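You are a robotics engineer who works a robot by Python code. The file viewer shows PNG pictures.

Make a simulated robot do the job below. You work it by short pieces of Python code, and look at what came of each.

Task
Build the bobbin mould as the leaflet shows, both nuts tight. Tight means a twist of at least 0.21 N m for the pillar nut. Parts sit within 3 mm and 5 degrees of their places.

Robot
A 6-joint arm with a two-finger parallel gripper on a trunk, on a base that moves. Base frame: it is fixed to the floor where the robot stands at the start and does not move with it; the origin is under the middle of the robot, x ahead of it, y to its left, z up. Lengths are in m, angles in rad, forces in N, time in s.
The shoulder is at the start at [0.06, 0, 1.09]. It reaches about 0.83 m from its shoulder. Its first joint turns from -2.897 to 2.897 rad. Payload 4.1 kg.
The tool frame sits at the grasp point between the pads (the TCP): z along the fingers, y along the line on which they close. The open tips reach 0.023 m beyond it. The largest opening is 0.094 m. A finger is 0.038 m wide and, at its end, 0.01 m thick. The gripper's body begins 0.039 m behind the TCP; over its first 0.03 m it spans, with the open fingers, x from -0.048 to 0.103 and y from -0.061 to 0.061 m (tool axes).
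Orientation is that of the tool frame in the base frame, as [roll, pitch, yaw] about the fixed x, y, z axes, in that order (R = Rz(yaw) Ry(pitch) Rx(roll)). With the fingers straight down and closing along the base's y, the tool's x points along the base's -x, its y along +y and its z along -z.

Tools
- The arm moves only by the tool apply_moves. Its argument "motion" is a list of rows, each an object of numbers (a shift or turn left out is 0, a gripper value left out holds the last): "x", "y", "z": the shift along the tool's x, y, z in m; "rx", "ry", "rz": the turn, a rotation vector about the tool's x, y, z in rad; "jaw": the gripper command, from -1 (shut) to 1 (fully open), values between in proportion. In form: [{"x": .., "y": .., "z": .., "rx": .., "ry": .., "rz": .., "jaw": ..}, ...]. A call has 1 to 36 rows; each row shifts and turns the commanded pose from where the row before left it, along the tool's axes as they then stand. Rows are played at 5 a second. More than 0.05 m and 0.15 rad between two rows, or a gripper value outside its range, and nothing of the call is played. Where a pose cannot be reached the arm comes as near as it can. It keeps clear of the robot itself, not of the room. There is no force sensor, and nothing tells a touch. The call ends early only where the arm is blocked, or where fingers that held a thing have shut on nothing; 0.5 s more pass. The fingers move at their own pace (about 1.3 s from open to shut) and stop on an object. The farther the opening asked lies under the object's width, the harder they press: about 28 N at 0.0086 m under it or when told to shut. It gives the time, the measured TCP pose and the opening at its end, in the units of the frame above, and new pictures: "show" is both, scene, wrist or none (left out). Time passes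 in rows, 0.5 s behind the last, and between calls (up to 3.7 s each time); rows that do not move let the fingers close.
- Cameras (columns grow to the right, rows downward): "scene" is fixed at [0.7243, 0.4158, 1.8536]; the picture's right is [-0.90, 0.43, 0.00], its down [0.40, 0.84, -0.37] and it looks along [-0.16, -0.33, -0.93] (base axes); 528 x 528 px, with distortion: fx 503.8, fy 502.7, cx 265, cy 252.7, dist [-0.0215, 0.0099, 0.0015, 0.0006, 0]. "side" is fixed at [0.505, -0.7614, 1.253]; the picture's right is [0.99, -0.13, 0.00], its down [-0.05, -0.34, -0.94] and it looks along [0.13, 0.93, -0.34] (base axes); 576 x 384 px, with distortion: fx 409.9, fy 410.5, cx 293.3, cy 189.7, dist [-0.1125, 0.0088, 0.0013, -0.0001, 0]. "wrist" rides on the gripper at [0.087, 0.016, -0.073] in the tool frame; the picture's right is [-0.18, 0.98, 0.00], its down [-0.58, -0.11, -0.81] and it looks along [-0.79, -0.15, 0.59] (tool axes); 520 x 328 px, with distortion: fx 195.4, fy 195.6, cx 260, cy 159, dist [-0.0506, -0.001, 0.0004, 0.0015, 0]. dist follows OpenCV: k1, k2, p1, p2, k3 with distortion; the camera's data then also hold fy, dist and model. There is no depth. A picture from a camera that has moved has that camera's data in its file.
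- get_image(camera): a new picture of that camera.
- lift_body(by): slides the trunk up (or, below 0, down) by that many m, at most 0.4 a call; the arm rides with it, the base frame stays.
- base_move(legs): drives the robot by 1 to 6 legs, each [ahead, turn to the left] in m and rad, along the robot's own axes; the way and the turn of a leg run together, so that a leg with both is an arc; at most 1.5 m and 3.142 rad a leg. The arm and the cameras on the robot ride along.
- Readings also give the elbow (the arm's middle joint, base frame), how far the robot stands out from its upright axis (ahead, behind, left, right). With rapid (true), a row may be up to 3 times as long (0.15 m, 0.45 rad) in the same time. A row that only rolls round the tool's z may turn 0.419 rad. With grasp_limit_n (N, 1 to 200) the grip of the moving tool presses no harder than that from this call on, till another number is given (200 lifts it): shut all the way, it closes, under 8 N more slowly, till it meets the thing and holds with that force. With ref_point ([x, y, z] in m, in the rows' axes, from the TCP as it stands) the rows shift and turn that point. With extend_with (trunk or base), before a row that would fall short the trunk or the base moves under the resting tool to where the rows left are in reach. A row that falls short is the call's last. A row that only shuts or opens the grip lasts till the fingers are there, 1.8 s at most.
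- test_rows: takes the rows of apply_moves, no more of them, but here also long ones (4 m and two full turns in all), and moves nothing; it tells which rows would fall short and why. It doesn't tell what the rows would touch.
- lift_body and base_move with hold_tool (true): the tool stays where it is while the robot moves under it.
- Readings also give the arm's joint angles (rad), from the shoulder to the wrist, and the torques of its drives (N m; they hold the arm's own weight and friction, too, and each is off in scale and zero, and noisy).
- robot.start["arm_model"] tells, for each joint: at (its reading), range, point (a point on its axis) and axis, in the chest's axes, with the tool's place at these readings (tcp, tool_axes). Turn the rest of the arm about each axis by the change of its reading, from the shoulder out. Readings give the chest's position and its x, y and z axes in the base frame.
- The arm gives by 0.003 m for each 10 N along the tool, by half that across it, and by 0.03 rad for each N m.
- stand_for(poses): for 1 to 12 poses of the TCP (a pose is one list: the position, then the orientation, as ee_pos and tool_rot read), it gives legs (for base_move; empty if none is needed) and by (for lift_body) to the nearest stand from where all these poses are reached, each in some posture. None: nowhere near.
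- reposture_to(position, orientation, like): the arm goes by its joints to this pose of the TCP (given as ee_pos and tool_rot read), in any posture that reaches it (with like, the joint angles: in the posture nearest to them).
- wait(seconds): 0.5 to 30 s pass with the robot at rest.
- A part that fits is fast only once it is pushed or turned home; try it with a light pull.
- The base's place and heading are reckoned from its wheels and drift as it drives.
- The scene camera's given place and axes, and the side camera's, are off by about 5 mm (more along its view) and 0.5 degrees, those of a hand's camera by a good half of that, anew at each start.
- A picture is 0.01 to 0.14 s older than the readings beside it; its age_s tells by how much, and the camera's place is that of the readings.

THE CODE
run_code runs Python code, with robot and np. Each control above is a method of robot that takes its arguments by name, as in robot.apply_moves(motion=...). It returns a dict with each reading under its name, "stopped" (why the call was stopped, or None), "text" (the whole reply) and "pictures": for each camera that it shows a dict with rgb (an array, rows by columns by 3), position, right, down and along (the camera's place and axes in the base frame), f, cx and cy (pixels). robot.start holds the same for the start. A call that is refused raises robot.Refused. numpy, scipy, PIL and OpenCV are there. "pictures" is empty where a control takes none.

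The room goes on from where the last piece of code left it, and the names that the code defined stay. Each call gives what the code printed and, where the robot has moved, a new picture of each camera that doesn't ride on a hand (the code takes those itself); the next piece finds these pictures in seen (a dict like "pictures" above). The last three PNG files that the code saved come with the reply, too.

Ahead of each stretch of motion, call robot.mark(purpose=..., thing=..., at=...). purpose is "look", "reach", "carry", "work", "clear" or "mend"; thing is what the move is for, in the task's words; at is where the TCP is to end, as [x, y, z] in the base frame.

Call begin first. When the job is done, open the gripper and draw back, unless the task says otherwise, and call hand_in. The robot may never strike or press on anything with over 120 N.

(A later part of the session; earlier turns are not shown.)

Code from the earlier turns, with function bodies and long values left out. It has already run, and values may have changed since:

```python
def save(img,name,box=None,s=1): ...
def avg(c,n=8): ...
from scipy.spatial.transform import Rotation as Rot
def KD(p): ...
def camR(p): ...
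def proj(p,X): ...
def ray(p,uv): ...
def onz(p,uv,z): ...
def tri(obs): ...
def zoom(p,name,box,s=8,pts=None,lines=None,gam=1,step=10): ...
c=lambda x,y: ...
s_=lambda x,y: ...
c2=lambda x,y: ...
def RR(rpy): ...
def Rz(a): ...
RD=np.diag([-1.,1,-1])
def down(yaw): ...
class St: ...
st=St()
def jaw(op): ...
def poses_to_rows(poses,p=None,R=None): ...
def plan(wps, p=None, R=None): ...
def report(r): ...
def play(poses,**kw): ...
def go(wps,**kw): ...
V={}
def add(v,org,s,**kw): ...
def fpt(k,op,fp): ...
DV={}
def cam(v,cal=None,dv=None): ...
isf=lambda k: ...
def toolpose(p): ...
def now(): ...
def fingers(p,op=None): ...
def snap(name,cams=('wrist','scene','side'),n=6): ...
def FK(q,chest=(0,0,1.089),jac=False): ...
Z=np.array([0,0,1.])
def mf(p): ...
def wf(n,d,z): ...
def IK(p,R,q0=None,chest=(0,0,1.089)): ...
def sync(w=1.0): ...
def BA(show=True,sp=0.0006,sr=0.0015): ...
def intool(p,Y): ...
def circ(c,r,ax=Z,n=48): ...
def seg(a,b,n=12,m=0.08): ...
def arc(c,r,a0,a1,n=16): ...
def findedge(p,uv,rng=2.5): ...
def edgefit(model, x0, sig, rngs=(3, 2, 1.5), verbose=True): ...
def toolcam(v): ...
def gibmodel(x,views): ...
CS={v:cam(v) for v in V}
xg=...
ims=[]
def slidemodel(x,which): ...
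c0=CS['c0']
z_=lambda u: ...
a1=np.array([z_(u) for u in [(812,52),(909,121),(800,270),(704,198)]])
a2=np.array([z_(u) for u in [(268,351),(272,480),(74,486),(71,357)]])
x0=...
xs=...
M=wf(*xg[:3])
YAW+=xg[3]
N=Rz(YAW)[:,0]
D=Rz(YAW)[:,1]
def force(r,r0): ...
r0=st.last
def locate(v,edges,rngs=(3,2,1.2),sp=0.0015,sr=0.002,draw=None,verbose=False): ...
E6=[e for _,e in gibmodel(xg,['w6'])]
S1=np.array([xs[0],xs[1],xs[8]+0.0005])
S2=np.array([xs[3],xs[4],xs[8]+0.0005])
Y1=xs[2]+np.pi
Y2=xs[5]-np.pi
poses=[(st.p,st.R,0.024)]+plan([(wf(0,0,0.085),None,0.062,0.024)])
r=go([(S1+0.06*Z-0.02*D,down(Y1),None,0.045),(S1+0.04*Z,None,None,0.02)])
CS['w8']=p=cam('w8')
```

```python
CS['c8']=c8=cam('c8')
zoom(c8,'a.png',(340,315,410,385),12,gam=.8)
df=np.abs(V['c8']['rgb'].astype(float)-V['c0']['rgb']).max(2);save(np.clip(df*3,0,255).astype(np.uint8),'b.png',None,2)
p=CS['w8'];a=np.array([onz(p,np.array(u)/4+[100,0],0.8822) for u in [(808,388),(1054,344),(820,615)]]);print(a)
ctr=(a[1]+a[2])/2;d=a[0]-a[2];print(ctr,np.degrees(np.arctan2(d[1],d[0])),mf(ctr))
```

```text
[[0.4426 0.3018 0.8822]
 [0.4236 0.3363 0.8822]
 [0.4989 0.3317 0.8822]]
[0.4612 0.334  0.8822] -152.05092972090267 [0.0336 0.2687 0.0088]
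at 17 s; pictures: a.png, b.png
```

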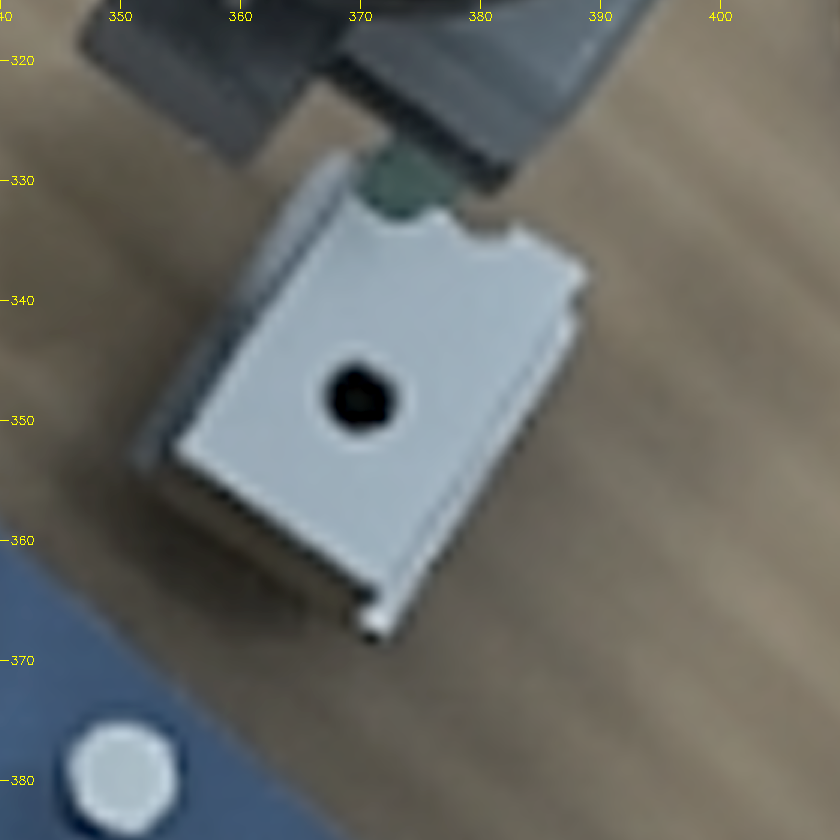

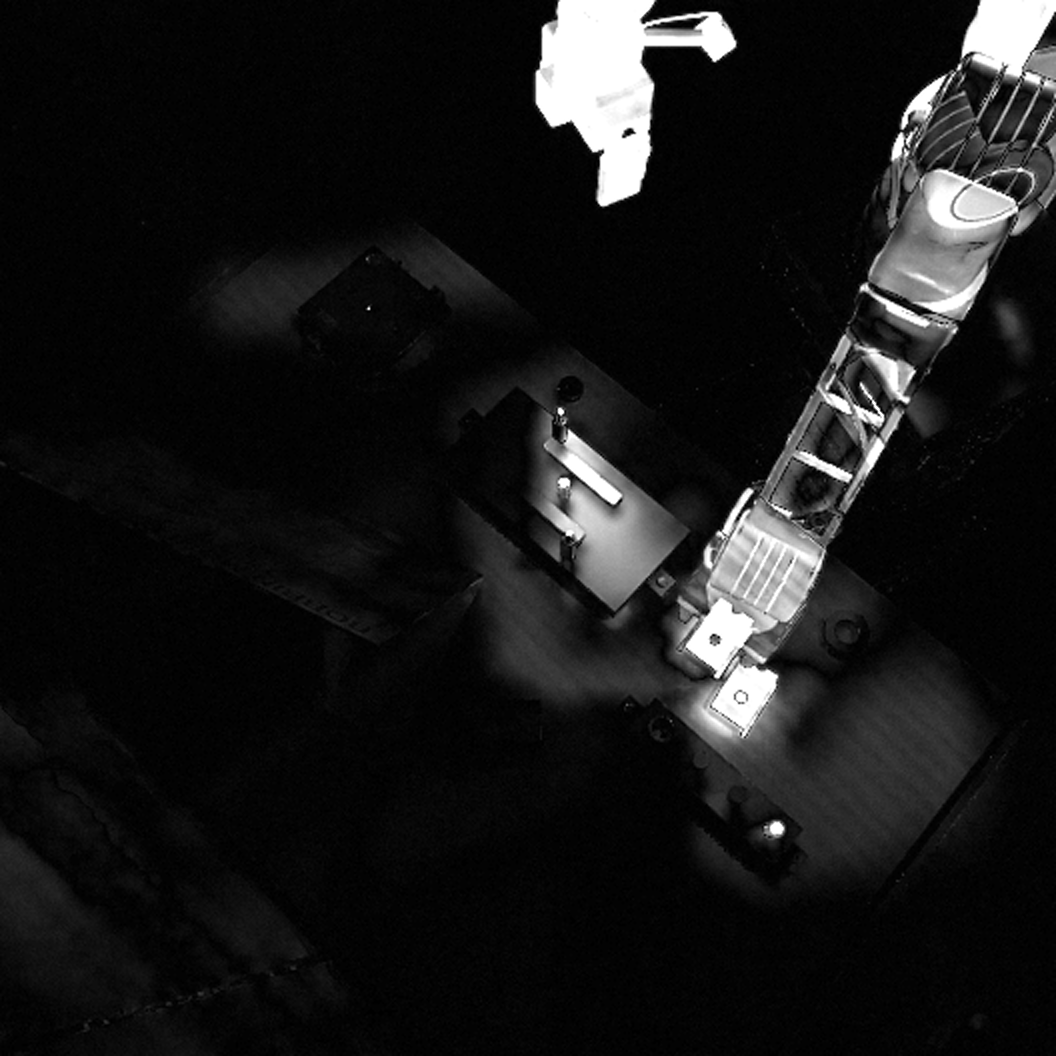

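```python
x0=xs.copy();x0[:3]=[ctr[0],ctr[1],np.radians(-152)]
xs2=edgefit(lambda x:slidemodel(x,[('c8',0,'lrb'),('w8',0,'g')]),x0,[.002,.002,.03]*2+[.0002,.0002,.0003],(2,1.5,1))
S1=np.array([*(ctr[:2]+xs2[:2])/2,0.8822]);Y1=(xs2[2]+np.radians(-152))/2+np.pi;print(S1,np.degrees(Y1))
robot.mark(purpose='reach',thing='first slide',at=list(S1+0.009*Z))
r=go([(S1+0.036*Z,down(Y1),None,0.03),(S1+0.026*Z,None,None,0.02)])
snap('9')
xs2[:3]=[*S1[:2],Y1-np.pi]
CS['w9']=p=cam('w9')
zoom(p,'a.png',(160,10,360,180),6,lines=[proj(*m) for m in slidemodel(xs2,[('w9',0,'lrbfg')])],gam=.7)
```

```text
fit [ 0.4619  0.3358 -2.6693  0.6802  0.2604  2.7307  0.0396  0.0635  0.8813] 
 sd [0.0002 0.0002 0.0111 0.002  0.002  0.03   0.0002 0.0002 0.0004] rms px 0.12090654329712301
[0.4615 0.3349 0.8822] 27.529840953305055
t 18.3 stop None pos [0.4613, 0.3327, 0.9077] err mm [-0.2 -2.2 -0.5] rot err [-0.0019  0.0001  0.0061] open 0.0613
  q [-0.695, 0.792, 0.0, 1.511, -0.003, 0.84, 0.211] tau [-0.43, -17.83, 0.37, -8.23, 0.17, -0.01, 0.06] chest [-0.0005, 0.0004, 1.0889]
  rest [0.4592 0.3349 0.9087] err mm [-2.3  0.1  0.5] rot [-0.003   0.0007  0.0058]
at 18 s; pictures: scene, side, a.png
```

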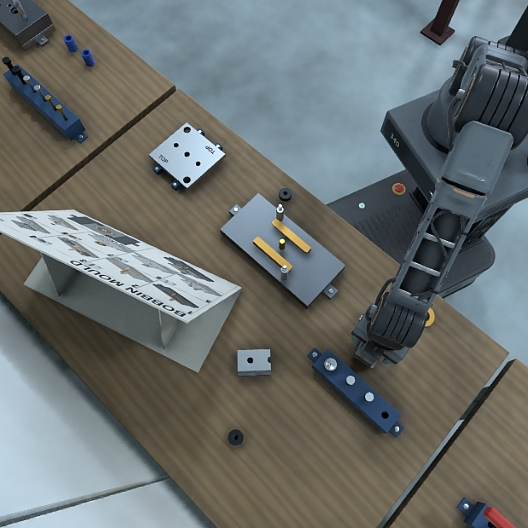

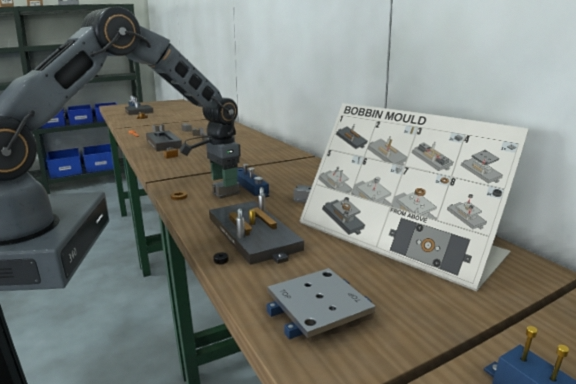

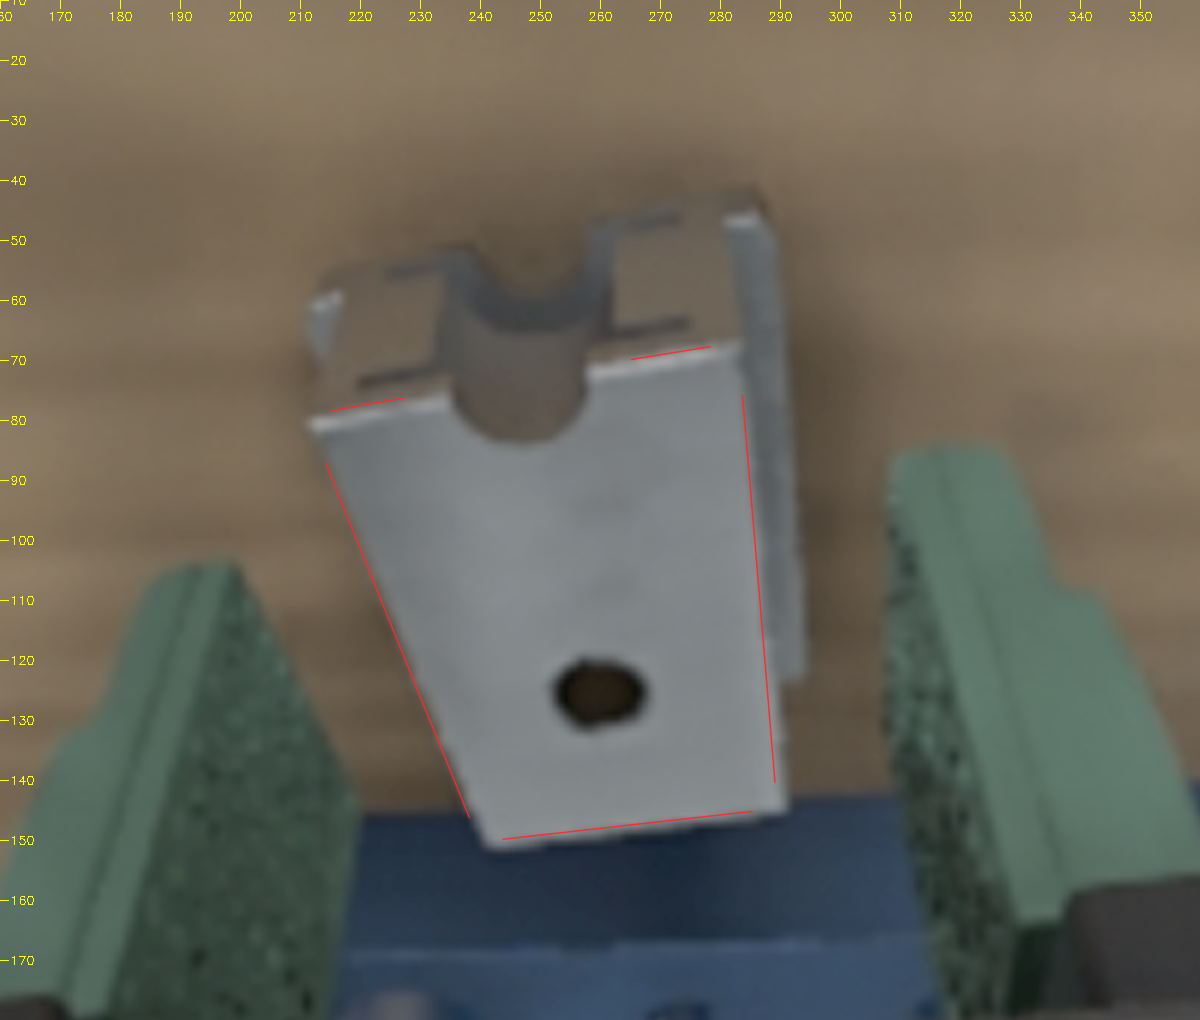

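```python
xs3=edgefit(lambda x:slidemodel(x,[('w9',0,'lrbfg')]),xs2,[.002,.002,.03]*2+[.0003,.0005,.001],(2.5,1.5,1))
p=cam('w9');st.p=p['tp'].copy()
g=np.array([xs3[0],xs3[1],xs3[8]+0.009]);Rg=Rz(xs3[2]+np.pi-Rot.from_matrix(p['tR']@RD.T).as_rotvec()[2])@st.R
poses=plan([(g,Rg,None,0.01)]);poses+=[(g,Rg,None),(g,Rg,0.0)]
r=play(poses);snap('10');r10=r
robot.mark(purpose='carry',thing='first slide',at=list(wf(0,0.090,0.041)))
RS1=down(YAW+np.pi/2)
r=go([(g+0.012*Z,None,None,0.012),(g+0.045*Z,None,None,0.02),(wf(0,0.105,0.062),RS1,None,0.03),(wf(0,0.092,0.046),None,None,0.012)])
snap('11')
zoom(V['w10'],'a.png',(160,10,360,190),6,gam=.7)
zoom(V['w11'],'b.png',(130,0,370,190),6,gam=.7)
```

```text
fit [ 0.4614  0.3355 -2.6488  0.6802  0.2604  2.7307  0.0395  0.0641  0.8818] 
 sd [0.0005 0.0002 0.0028 0.002  0.002  0.03   0.0003 0.0004 0.0006] rms px 0.2382511334455102
t 20.3 stop None pos [0.4639, 0.3353, 0.8903] err mm [ 2.5 -0.2 -0.5] rot err [-0.0028 -0.0003  0.0026] open 0.0399
  q [-0.693, 0.834, 0.0, 1.496, -0.003, 0.812, 0.204] tau [-0.07, -18.35, 0.5, -8.1, 0.24, 0.36, -0.08] chest [-0.0004, 0.0005, 1.0889]
  rest [0.463  0.3354 0.8908] err mm [ 1.6 -0.1 -0. ] rot [-0.0032 -0.0011  0.0053]
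t 23.8 stop None pos [0.4968, 0.1563, 0.9188] err mm [ 3.8 -0.7 -0.6] rot err [-0.003  -0.0005 -0.0047] open 0.0399
  q [-0.346, 0.621, 0.0, 1.787, -0.005, 0.733, -1.585] tau [-0.83, -19.62, 0.54, -9.3, -0.03, 0.08, 0.02] chest [-0.0001, 0.0006, 1.0888]
  rest [0.4959 0.1564 0.9177] err mm [ 2.9 -0.6 -1.7] rot [-0.0022  0.0004 -0.0013]
at 24 s; pictures: scene, side, a.png, b.png
```

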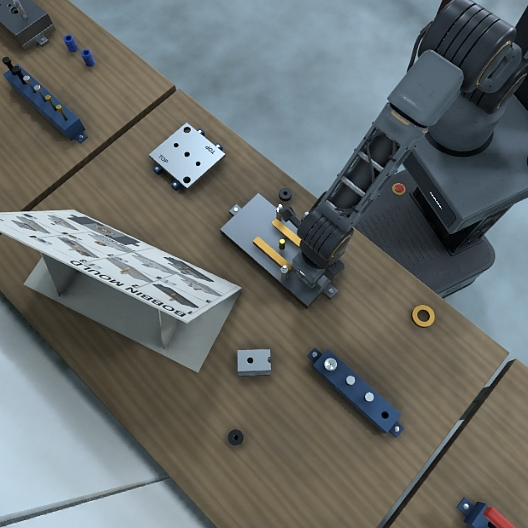

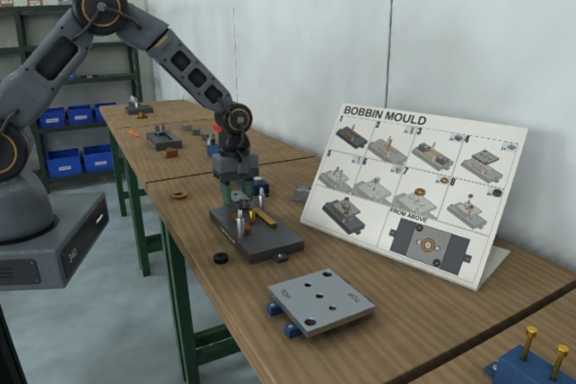

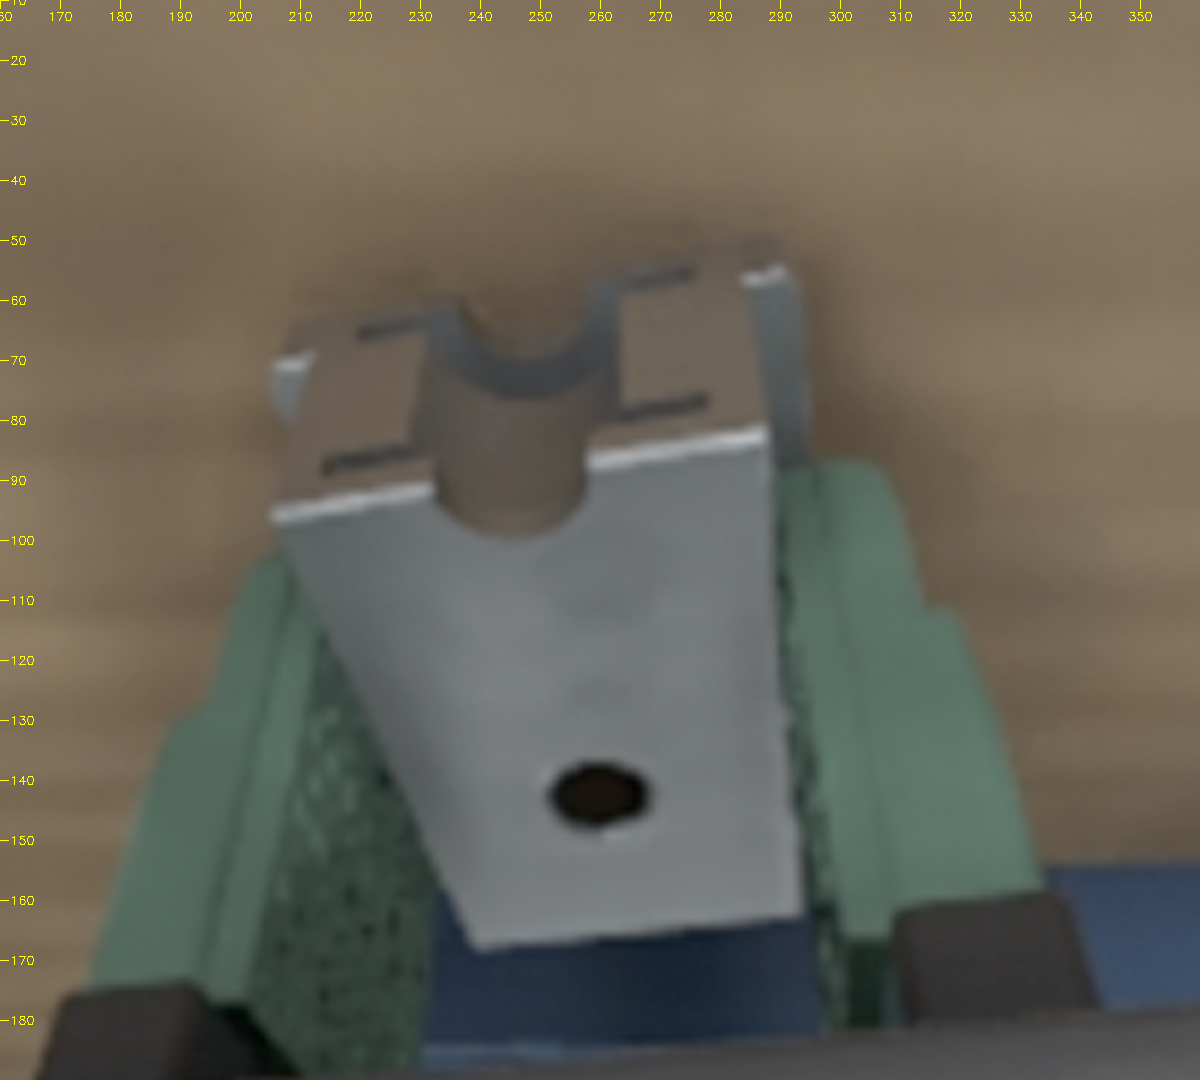

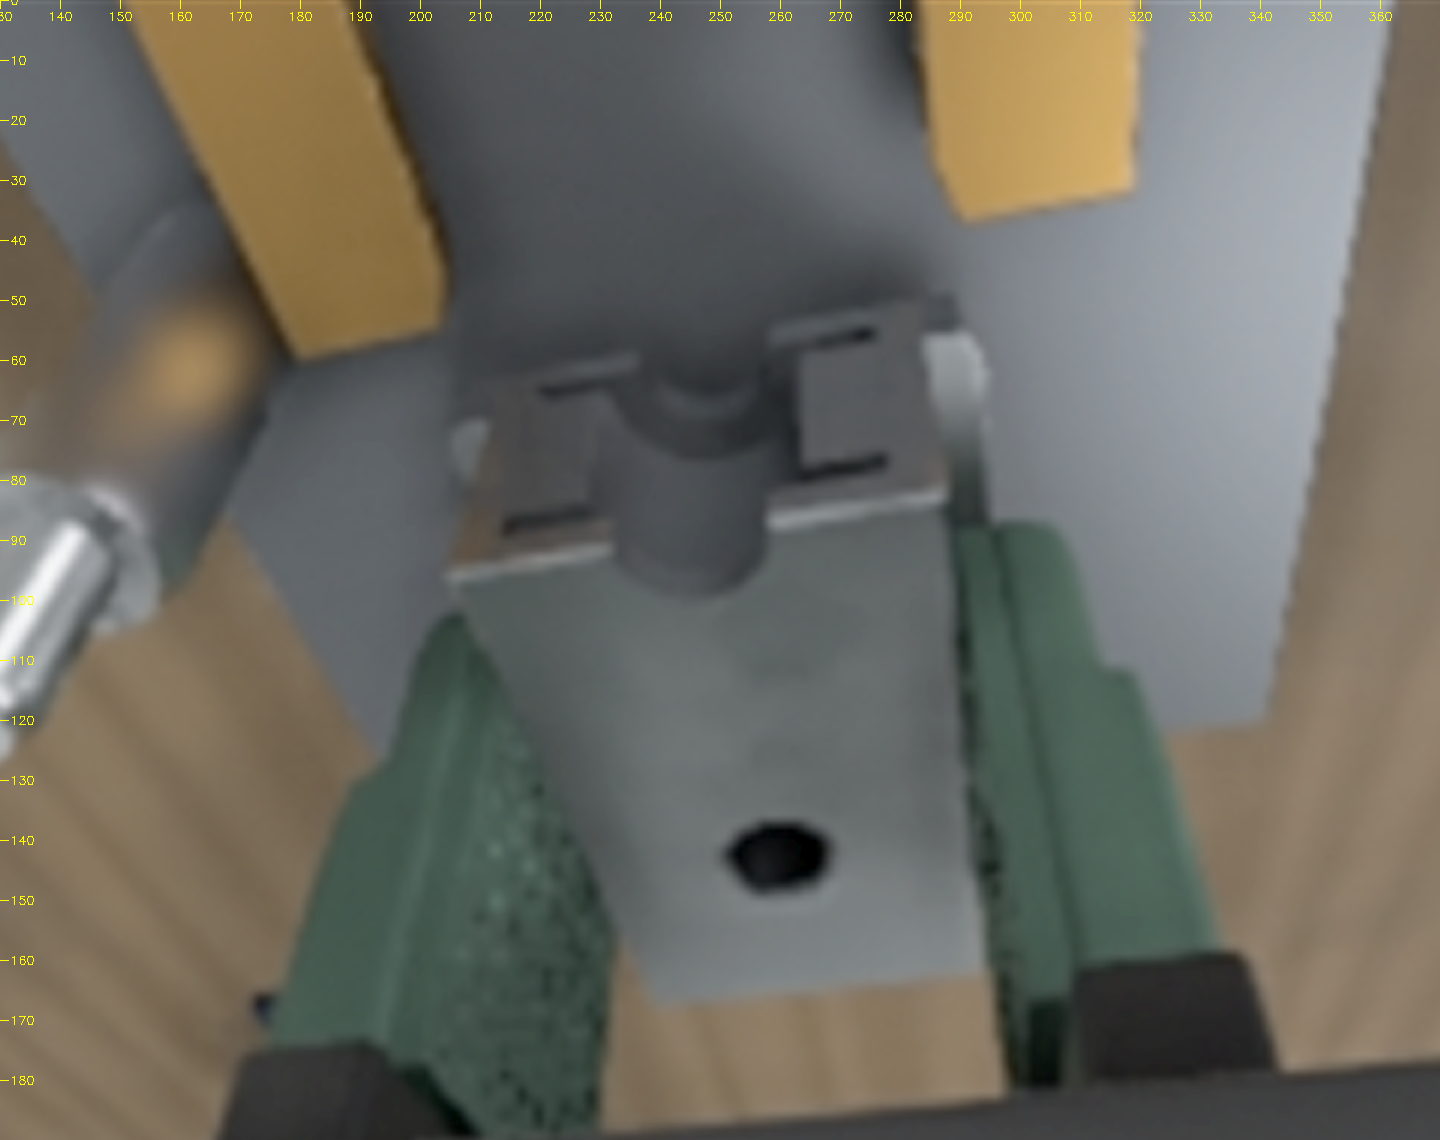

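```python
gi,go_,gh,gl,bw,bl=xg[4:10]
W=lambda P:np.array(P)@Rz(YAW).T+M
def chan_edges(s):
    E=[seg((-gi,s*.032,gh),(-gi,s*.044,gh),8),seg((gi,s*.025,gh),(gi,s*.044,gh),12),seg((-go_,s*.034,gh),(-go_,s*.049,gh),10),seg((go_,s*.025,gh),(go_,s*.049,gh),12),seg((-go_,s*gl,gh),(-gi-.003,s*gl,gh),8),seg((go_,s*gl,gh),(gi+.003,s*gl,gh),8),seg((-s*bw,s*.045,0),(-s*bw,s*.12,0),20),seg((s*bw,s*.085,0),(s*bw,s*.11,0),8),seg((-s*bw,s*bl,0),(-s*.048,s*bl,0),6)]
    return [W(e) for e in E]
p=locate('w11',chan_edges(1),draw='a.png')
def slide_in_tool(v):
    q=toolcam(v);CS['t']=q
    x=edgefit(lambda x:slidemodel(x,[('t',0,'lrbfg')]),[0.001,-0.0005,0,0,0,0,0.04,0.064,0.009],[.002,.002,.02]*2+[.0002,.0002,.001],(4,2,1))
    return x
xt=slide_in_tool('w11')
def slidepos(p,xt):
    for nm,a in [('front',0.032),('back',-0.032)]:
        print(nm,'bottom',np.round(mf(p['tp']+p['tR']@(Rz(xt[2])@[a,0,0]+[xt[0],xt[1],xt[8]+0.032]))*1e3,2))
slidepos(p,xt);print(Rot.from_matrix(Rz(YAW).T@p['tR']@RS1.T@Rz(YAW)).as_rotvec())
```

```text
located w11 dv [-0.9  1.2  1.6 -7.1  4.7 -2.3] tcp in mould [ 2.03 91.85 45.87]
fit [ 0.0008 -0.0002 -0.0007  0.     -0.      0.      0.0398  0.0641  0.0086] 
 sd [0.0003 0.0001 0.0029 0.002  0.002  0.02   0.0002 0.0002 0.0003] rms px 0.24487891543482876
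front bottom [ 1.81 58.75  5.48]
back bottom [  2.   122.75   5.05]
[-0.0068  0.0081 -0.0036]
at 24 s; pictures: a.png
```

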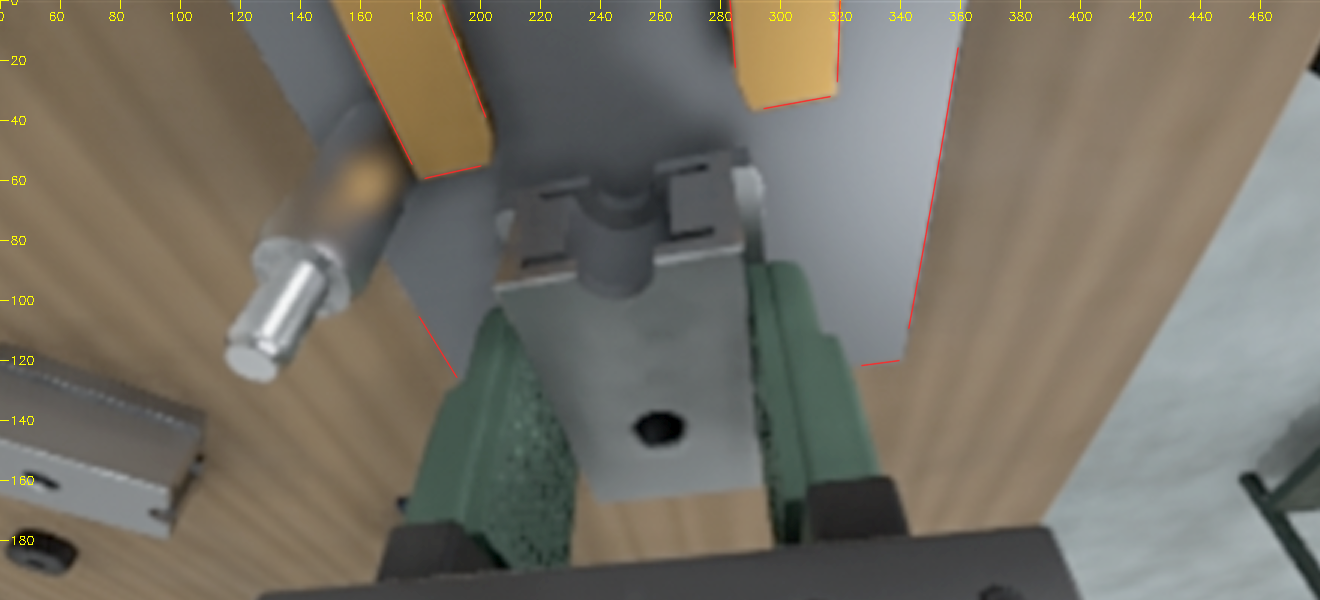

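```python
st.p=p['tp'].copy();r0=st.last
r=go([(wf(0,0.087,0.0405),Rz(0.003)@st.R,None,0.004),(wf(0,0.084,0.0395),None,None,0.004)]);force(r,r0)
snap('12');p=locate('w12',chan_edges(1),draw='a.png');xt=slide_in_tool('w12');slidepos(p,xt)
```

```text
t 24.7 stop None pos [0.4976, 0.1497, 0.9127] err mm [ 1.7  0.2 -0.2] rot err [-0.0024 -0.0048  0.0053] open 0.0399
  q [-0.33, 0.63, 0.0, 1.796, -0.002, 0.714, -1.614] tau [-0.21, -16.41, 0.24, -7.1, -0.08, 0.38, 0.15] chest [-0.0004, 0.0004, 1.089]
  push (n,d,z) N [-1.7 -1.  -6.2] dtau [ 0.62  3.21 -0.3   2.2  -0.05  0.3   0.13]
  rest [0.4964 0.1496 0.9138] err mm [0.5 0.1 0.9] rot [-0.0003 -0.0025  0.0053]
  located w12 dv [-0.6  0.6  0.3 -5.9  3.9 -2.1] tcp in mould [ 0.17 84.72 40.68]
fit [ 0.0009 -0.     -0.0005  0.      0.     -0.      0.0396  0.0642  0.0086] 
 sd [0.0004 0.0001 0.0029 0.002  0.002  0.02   0.0002 0.0003 0.0004] rms px 0.2382249498245716
front bottom [ 0.28 51.64  0.25]
back bottom [ -0.15 115.64  -0.09]
at 25 s; pictures: scene, side, a.png
```

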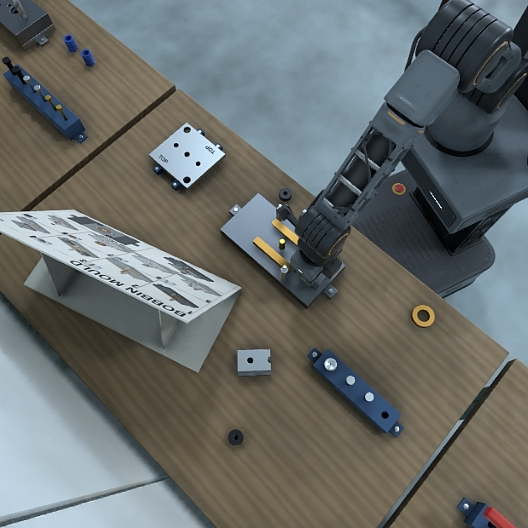

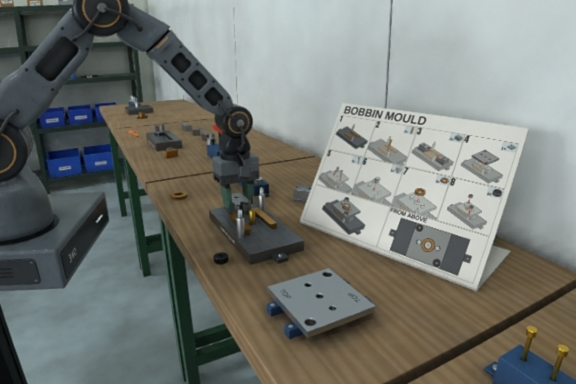

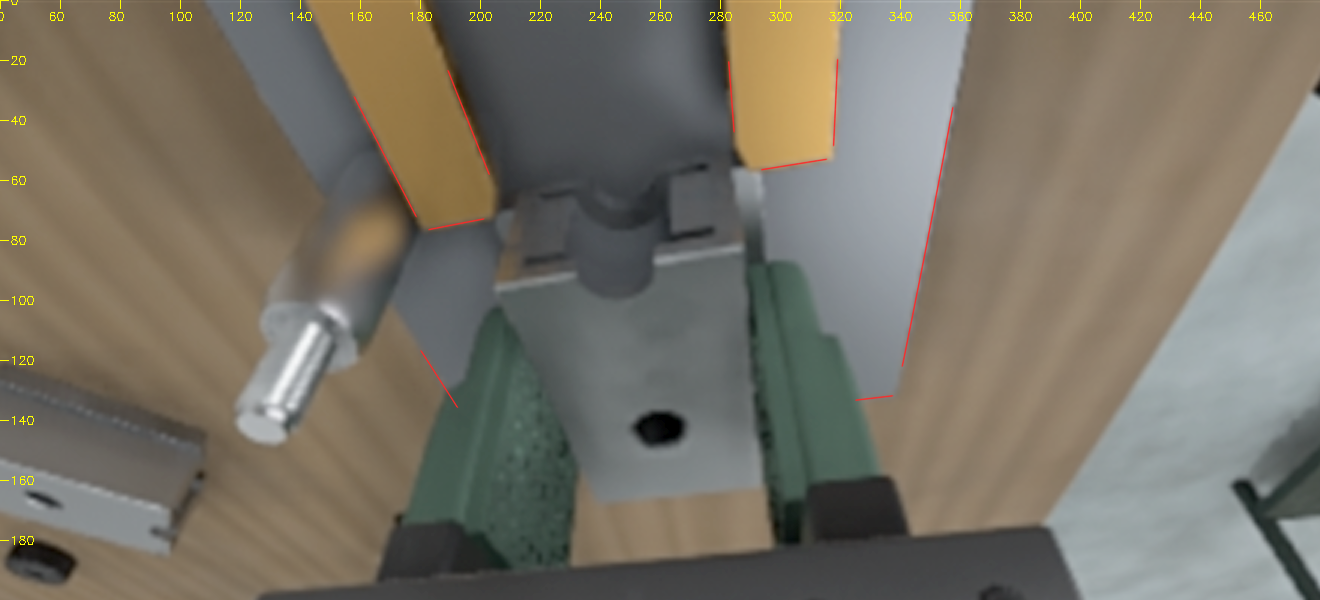

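```python
r0=st.last
robot.mark(purpose='work',thing='first slide',at=list(st.p-0.052*D))
r=go([(st.p-0.010*D,None,None,0.005),(st.p-0.046*D,None,None,0.009),(st.p-0.0522*D,None,None,0.004)]);force(r,r0)
snap('13')
def in_edges(s):
    E=[seg((-gi,-s*.02,gh),(-gi,-s*.004,gh),8),seg((gi,-s*.02,gh),(gi,-s*.004,gh),8),seg((-go_,-s*.018,gh),(-go_,s*.012,gh),12),seg((go_,-s*.018,gh),(go_,s*.012,gh),12),seg((-s*bw,s*.0,0),(-s*bw,s*.05,0),20),seg((s*bw,-s*.015,0),(s*bw,s*.035,0),14)]
    return [W(e) for e in E]
p=locate('w13',in_edges(1),draw='a.png');slidepos(p,xt)
zoom(p,'b.png',(190,40,310,140),9,gam=.7)
```

```text
t 26.8 stop None pos [0.5174, 0.1001, 0.9138] err mm [ 2.8 -0.7  0.9] rot err [-0.0021 -0.0002  0.0013] open 0.0399
  q [-0.216, 0.641, 0.0, 1.773, -0.002, 0.726, -1.724] tau [0.66, -16.05, 0.22, -5.93, -0.13, 0.51, -0.08] chest [-0.0004, 0.0007, 1.0888]
  push (n,d,z) N [-1.2 -1.2 -1.8] dtau [ 0.87  0.36 -0.02  1.17 -0.05  0.13 -0.23]
  rest [0.5155 0.1002 0.9152] err mm [ 1.  -0.6  2.2] rot [-0.0004 -0.001   0.002 ]
  located w13 dv [-0.8 -0.3 -0.8 -0.7  1.1  0.9] tcp in mould [-0.18 30.94 40.86]
front bottom [ 0.04 -1.96  0.29]
back bottom [-0.37 62.03  0.23]
at 27 s; pictures: scene, side, a.png, b.png
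```

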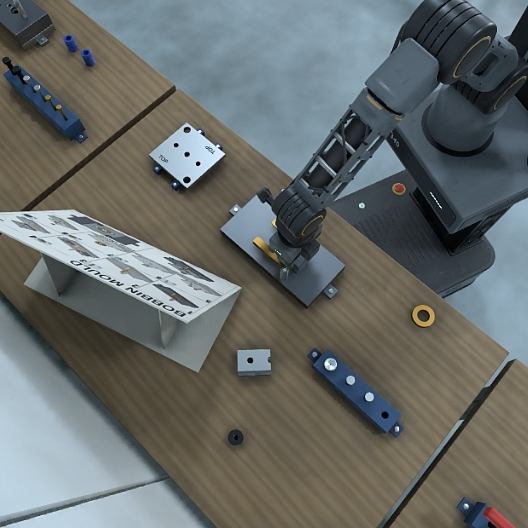

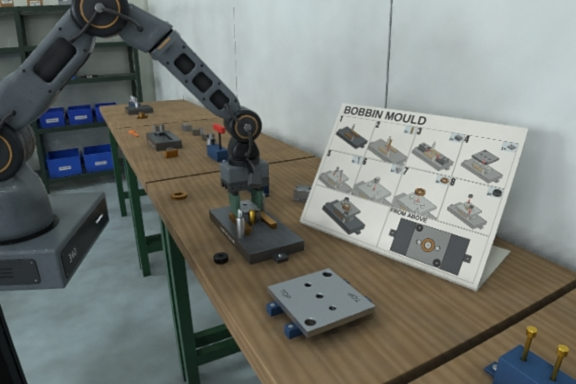

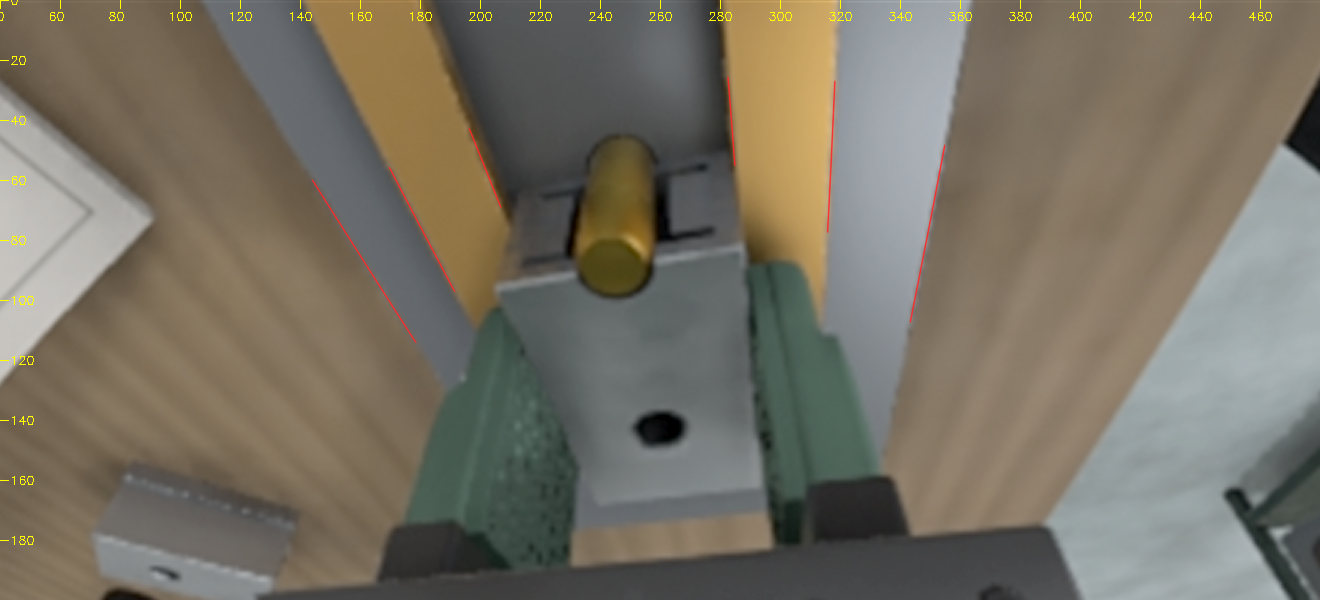

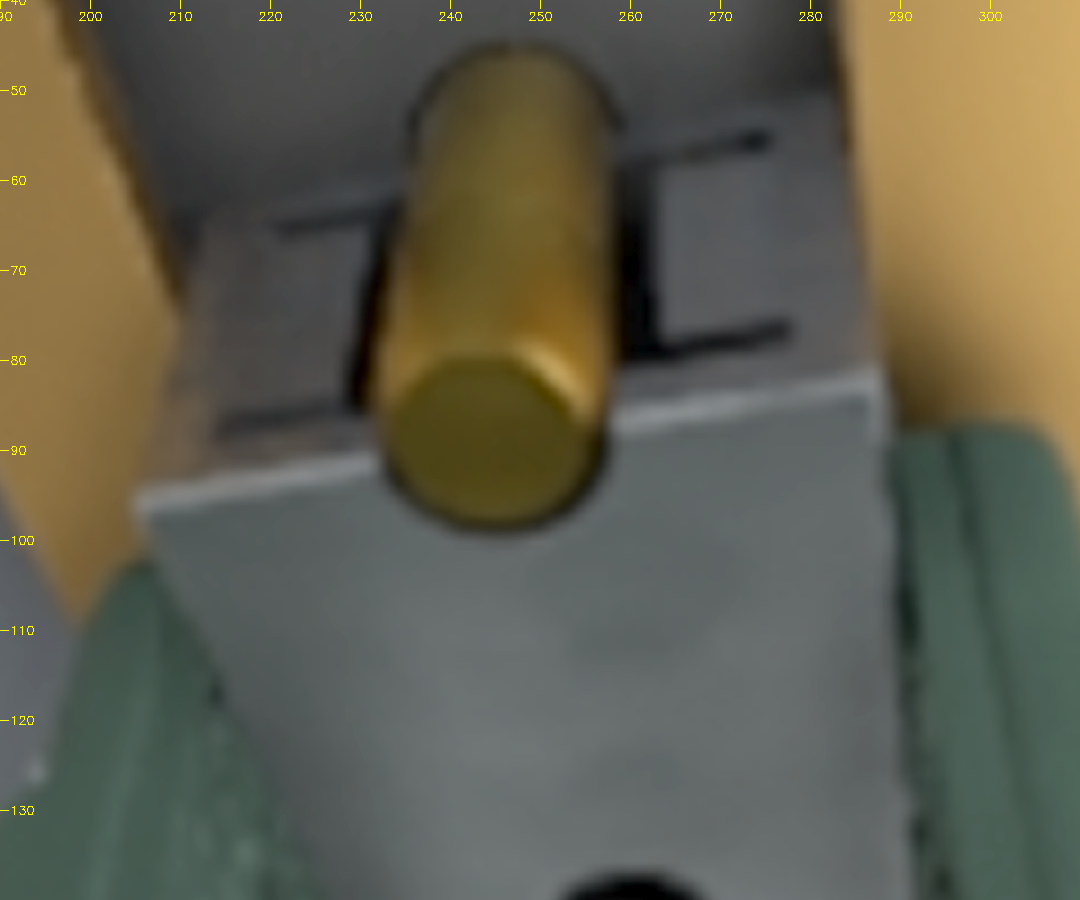

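```python
st.p=wf(0,0.0328,0.040)
robot.mark(purpose='clear',thing='first slide',at=list(wf(0,0.033,0.097)))
r=play([(st.p,st.R,0.046)]+plan([(wf(0,0.033,0.058),None,None,0.018),(wf(0,0.035,0.098),None,None,0.04)]))
robot.mark(purpose='reach',thing='second slide',at=list(S2+0.009*Z))
r=go([((0.60,0.21,0.975),down(np.radians(35)),0.06,0.03),(S2+0.055*Z,down(Y2),None,0.03),(S2+0.031*Z,None,None,0.013)])
snap('14');CS['w14']=p=cam('w14')
zoom(p,'a.png',(160,10,360,180),6,lines=[proj(*m) for m in slidemodel(xs,[('w14',1,'lrbfg')])],gam=.7)
zoom(V['c14'],'b.png',(240,195,330,290),10)
```

```text
t 28.6 stop None pos [0.5158, 0.104, 0.9713] err mm [ 2.4  0.2 -0.1] rot err [-0.0017 -0.0013  0.0033] open 0.0459
  q [-0.223, 0.524, 0.0, 1.765, -0.002, 0.85, -1.717] tau [-0.21, -15.31, 0.26, -7.73, 0.1, 0.15, -0.05] chest [-0.0004, 0.0004, 1.0888]
t 32.5 stop None pos [0.6629, 0.248, 0.9447] err mm [-17.3 -12.4  31.5] rot err [-0.0034  0.0011  0.2203] open 0.0599
  q [-0.391, 1.431, 0.0, 0.182, -0.002, 1.531, 0.579] tau [-0.09, -23.81, 0.56, -9.19, 0.12, -0.05, 0.0] chest [-0.0002, 0.0006, 1.0911]
  rest [0.6631 0.2502 0.9435] err mm [-17.1 -10.1  30.3] rot [-0.0026  0.001   0.2219]
at 32 s; pictures: scene, side, a.png, b.png
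```

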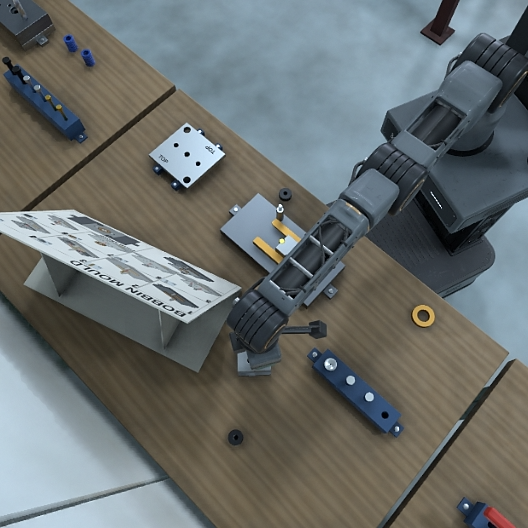

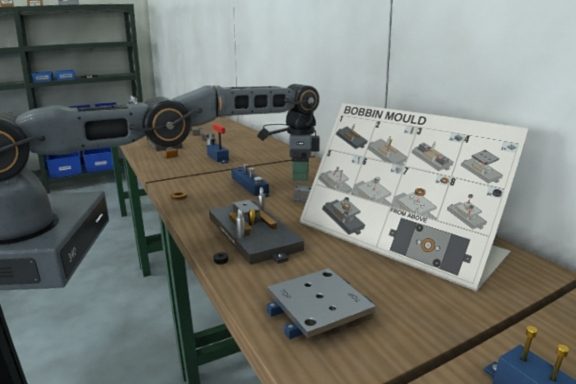

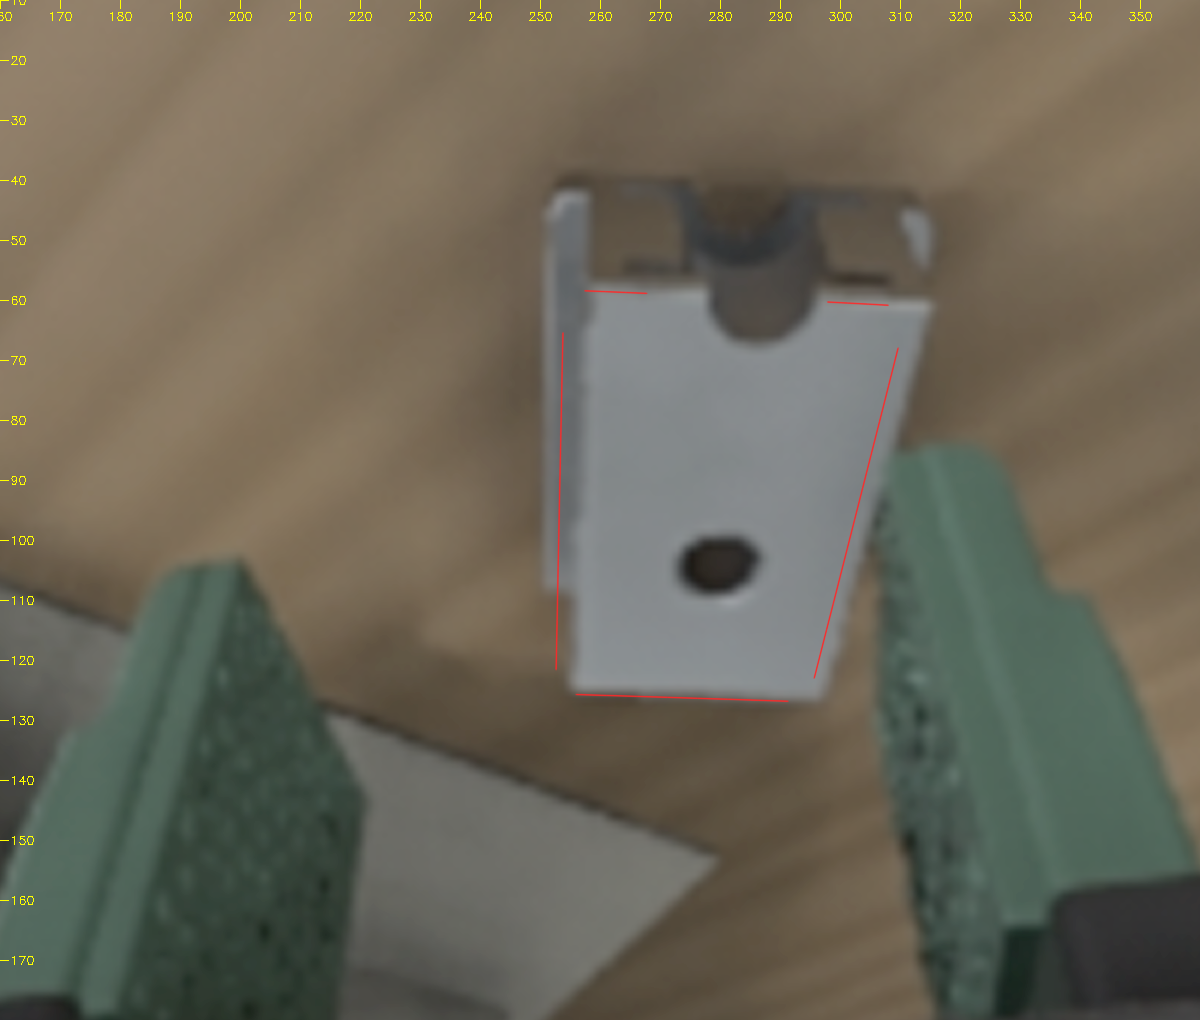

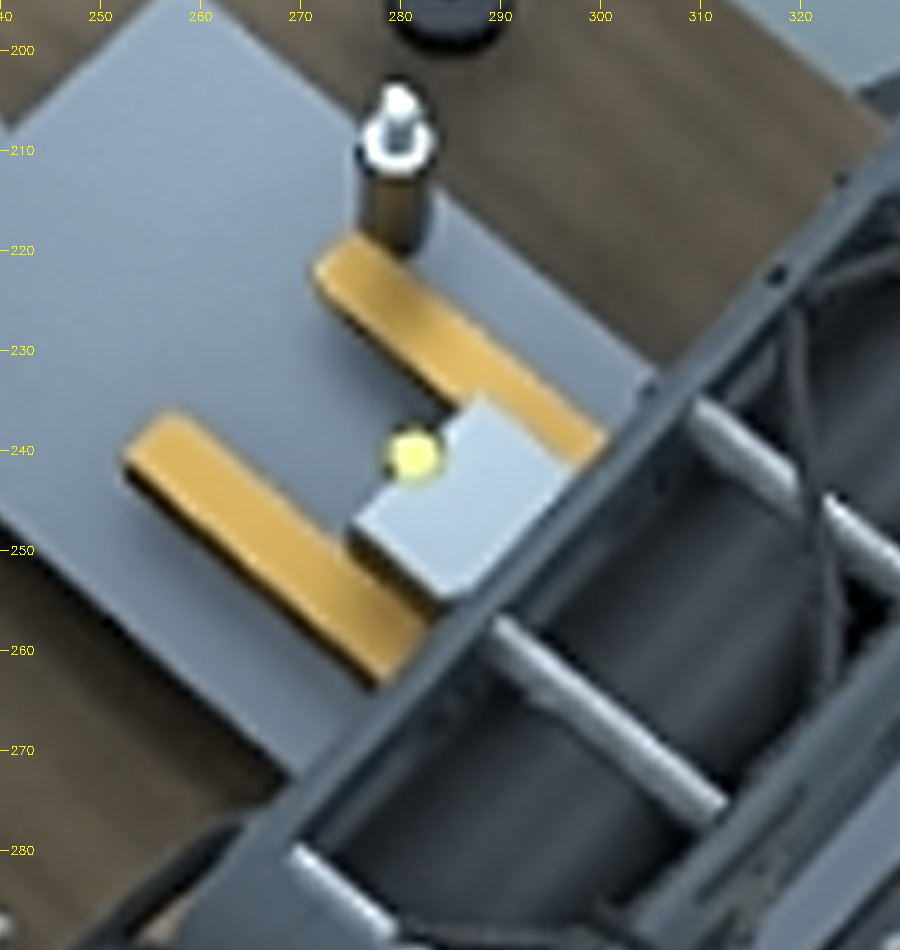

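```python
print(r['text'])
NB=onz(cam('c0'),np.array([63,880])/6+[225,290],0.863);print('nutB',NB,mf(NB))
def pose(p,R): return list(map(float,p))+list(map(float,Rot.from_matrix(R).as_euler('xyz')))
RH=np.array([np.cross(Z,N),Z,N]).T
ps=[pose(S2+0.009*Z,down(Y2)),pose(S2+0.1*Z,down(Y2))]
print(robot.stand_for(poses=ps)['text'])
print(robot.stand_for(poses=ps+[pose(wf(-0.06,0,0.037),RH),pose(wf(-0.06,0,0.08),RH)])['text'])
print(robot.stand_for(poses=ps+[pose(wf(-0.06,0,0.037),RH),pose(wf(-0.06,0,0.08),RH),pose(NB+0.013*Z,down(0)),pose(wf(-0.135,-0.31,0),RH)])['text'])
print(mf(np.array([0,0,0.87])))
# the base's outline and chest
c0=cam('c0')
for nm,u,z in [('chest1',c2(776,222),0.93),('chest2',c2(920,440),0.93),('base',c2(990,515),0.3),('base',c2(657,408),0.3),('base',c2(880,588),0.3)]: print(nm,onz(c0,u,z))
```

```text
t: 32.5
ee_pos: [0.6629, 0.248, 0.9447]
tool_rot: [-3.138, 0.0, 2.951]
opening: 0.0599
joint angles: [-0.391, 1.431, 0.0, 0.182, -0.002, 1.531, 0.579]
joint torques: [-0.09, -23.81, 0.56, -9.19, 0.12, -0.05, 0.0]
elbow: [0.3513, 0.1192, 1.1005]
out of reach, approached as far as the arm can: row 17 (row 17: the arm is stretched; short by 0.01 m and 0.087 rad)
joints allow a turn about the tool's z of: [2.443, -3.491]
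trunk travel left (down, up): [-0.52, 0.07]
robot x, y, heading: [0.0001, 0.0019, -0.004]
stands out: [0.713, 0.255, 0.303, 0.268]
chest position: [-0.0002, 0.0006, 1.0911]
chest axes: [[1.0, 0.0, -0.0001], [0.0, 1.0, -0.0001], [0.0001, 0.0001, 1.0]]
nutB [0.7706 0.371  0.863 ] [ 0.3357  0.1926 -0.0104]
legs: [[0.0, 0.321], [0.2372, 0.0], [0.0, -0.321]]
by: -0.2
legs: [[0.0, 1.107], [0.1677, 0.0], [0.0, -0.583]]
by: 0.0
legs: None
by: None
[-0.5166  0.1216 -0.0034]
chest1 [ 0.1788 -0.0975  0.93  ]
chest2 [0.1863 0.1968 0.93  ]
base [-0.2071  0.2123  0.3   ]
base [ 0.1933 -0.2028  0.3   ]
base [0.0259 0.2387 0.3   ]
at 32 s; pictures: scene, side
```

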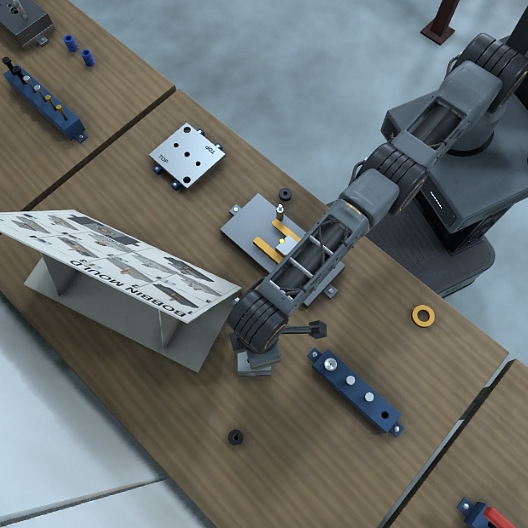

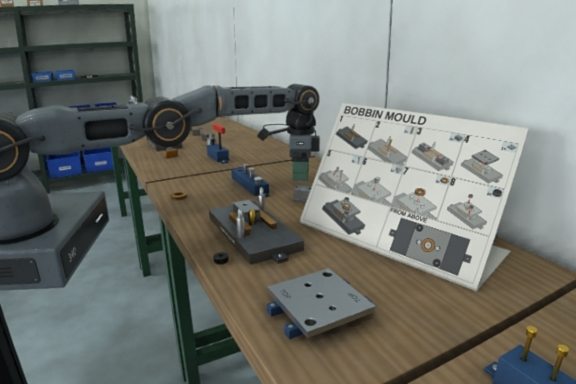

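```python
def Ry(a): return Rot.from_euler('y',a).as_matrix()
def Rx(a): return Rot.from_euler('x',a).as_matrix()
x0=xs.copy();x0[4]+=0.002
xs4=edgefit(lambda x:slidemodel(x,[('w14',1,'lrbfg')]),x0,[.002,.002,.03]*2+[.0003,.0005,.001],(2.5,1.5,1))
p=cam('w14');st.p=p['tp'].copy();st.R=p['tR'].copy()
TL=np.radians(15)
Rg=down(xs4[5]-np.pi)@Ry(-TL);fx=Rz(xs4[5])[:,0];print(Rg[:,2],fx)
g=np.array([xs4[3],xs4[4],xs4[8]+0.012])+0.002*fx
poses=plan([(g+0.024*Z,Rg,None,0.015)])
print(IK(g,Rg,[-0.39,1.2,0,0.6,0,1.2,0.6]))
t=robot.test_rows(motion=poses_to_rows(plan([(g+0.024*Z,Rg,None,0.015),(g,None,None,0.012),(g+0.05*Z,None,None,0.02)])))['text'];print(t)
if 'every row' in t:
    r=play(poses);snap('15');CS['w15']=p=cam('w15')
    zoom(p,'a.png',(160,10,360,180),6,lines=[proj(*m) for m in slidemodel(xs4,[('w15',1,'lrbfg')])],gam=.7)
```

```text
fit [ 0.4564  0.2749 -2.6929  0.6808  0.2629  2.7281  0.0393  0.0635  0.8814] 
 sd [0.002  0.002  0.03   0.0005 0.0001 0.0033 0.0002 0.0004 0.0007] rms px 0.25918837343994383
[ 0.237  -0.104  -0.9659] [-0.9157  0.4018  0.    ]
(array([-0.4547,  1.3094,  0.    ,  0.5778, -0.2243,  1.0933,  0.9555]), 0.0)
every row is in reach
t 33.7 stop None pos [0.6784, 0.2608, 0.9194] err mm [-0.6 -2.9  2. ] rot err [0.0028 0.0051 0.0101] open 0.0599
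  q [-0.45, 1.251, 0.0, 0.618, -0.213, 1.11, 0.932] tau [-0.22, -23.18, 0.17, -10.09, -0.06, -0.21, 0.03] chest [0.0001, 0.0008, 1.0899]
  rest [0.6792 0.2627 0.9187] err mm [ 0.2 -1.   1.4] rot [0.0021 0.0045 0.0105]
at 34 s; pictures: scene, side, a.png
```

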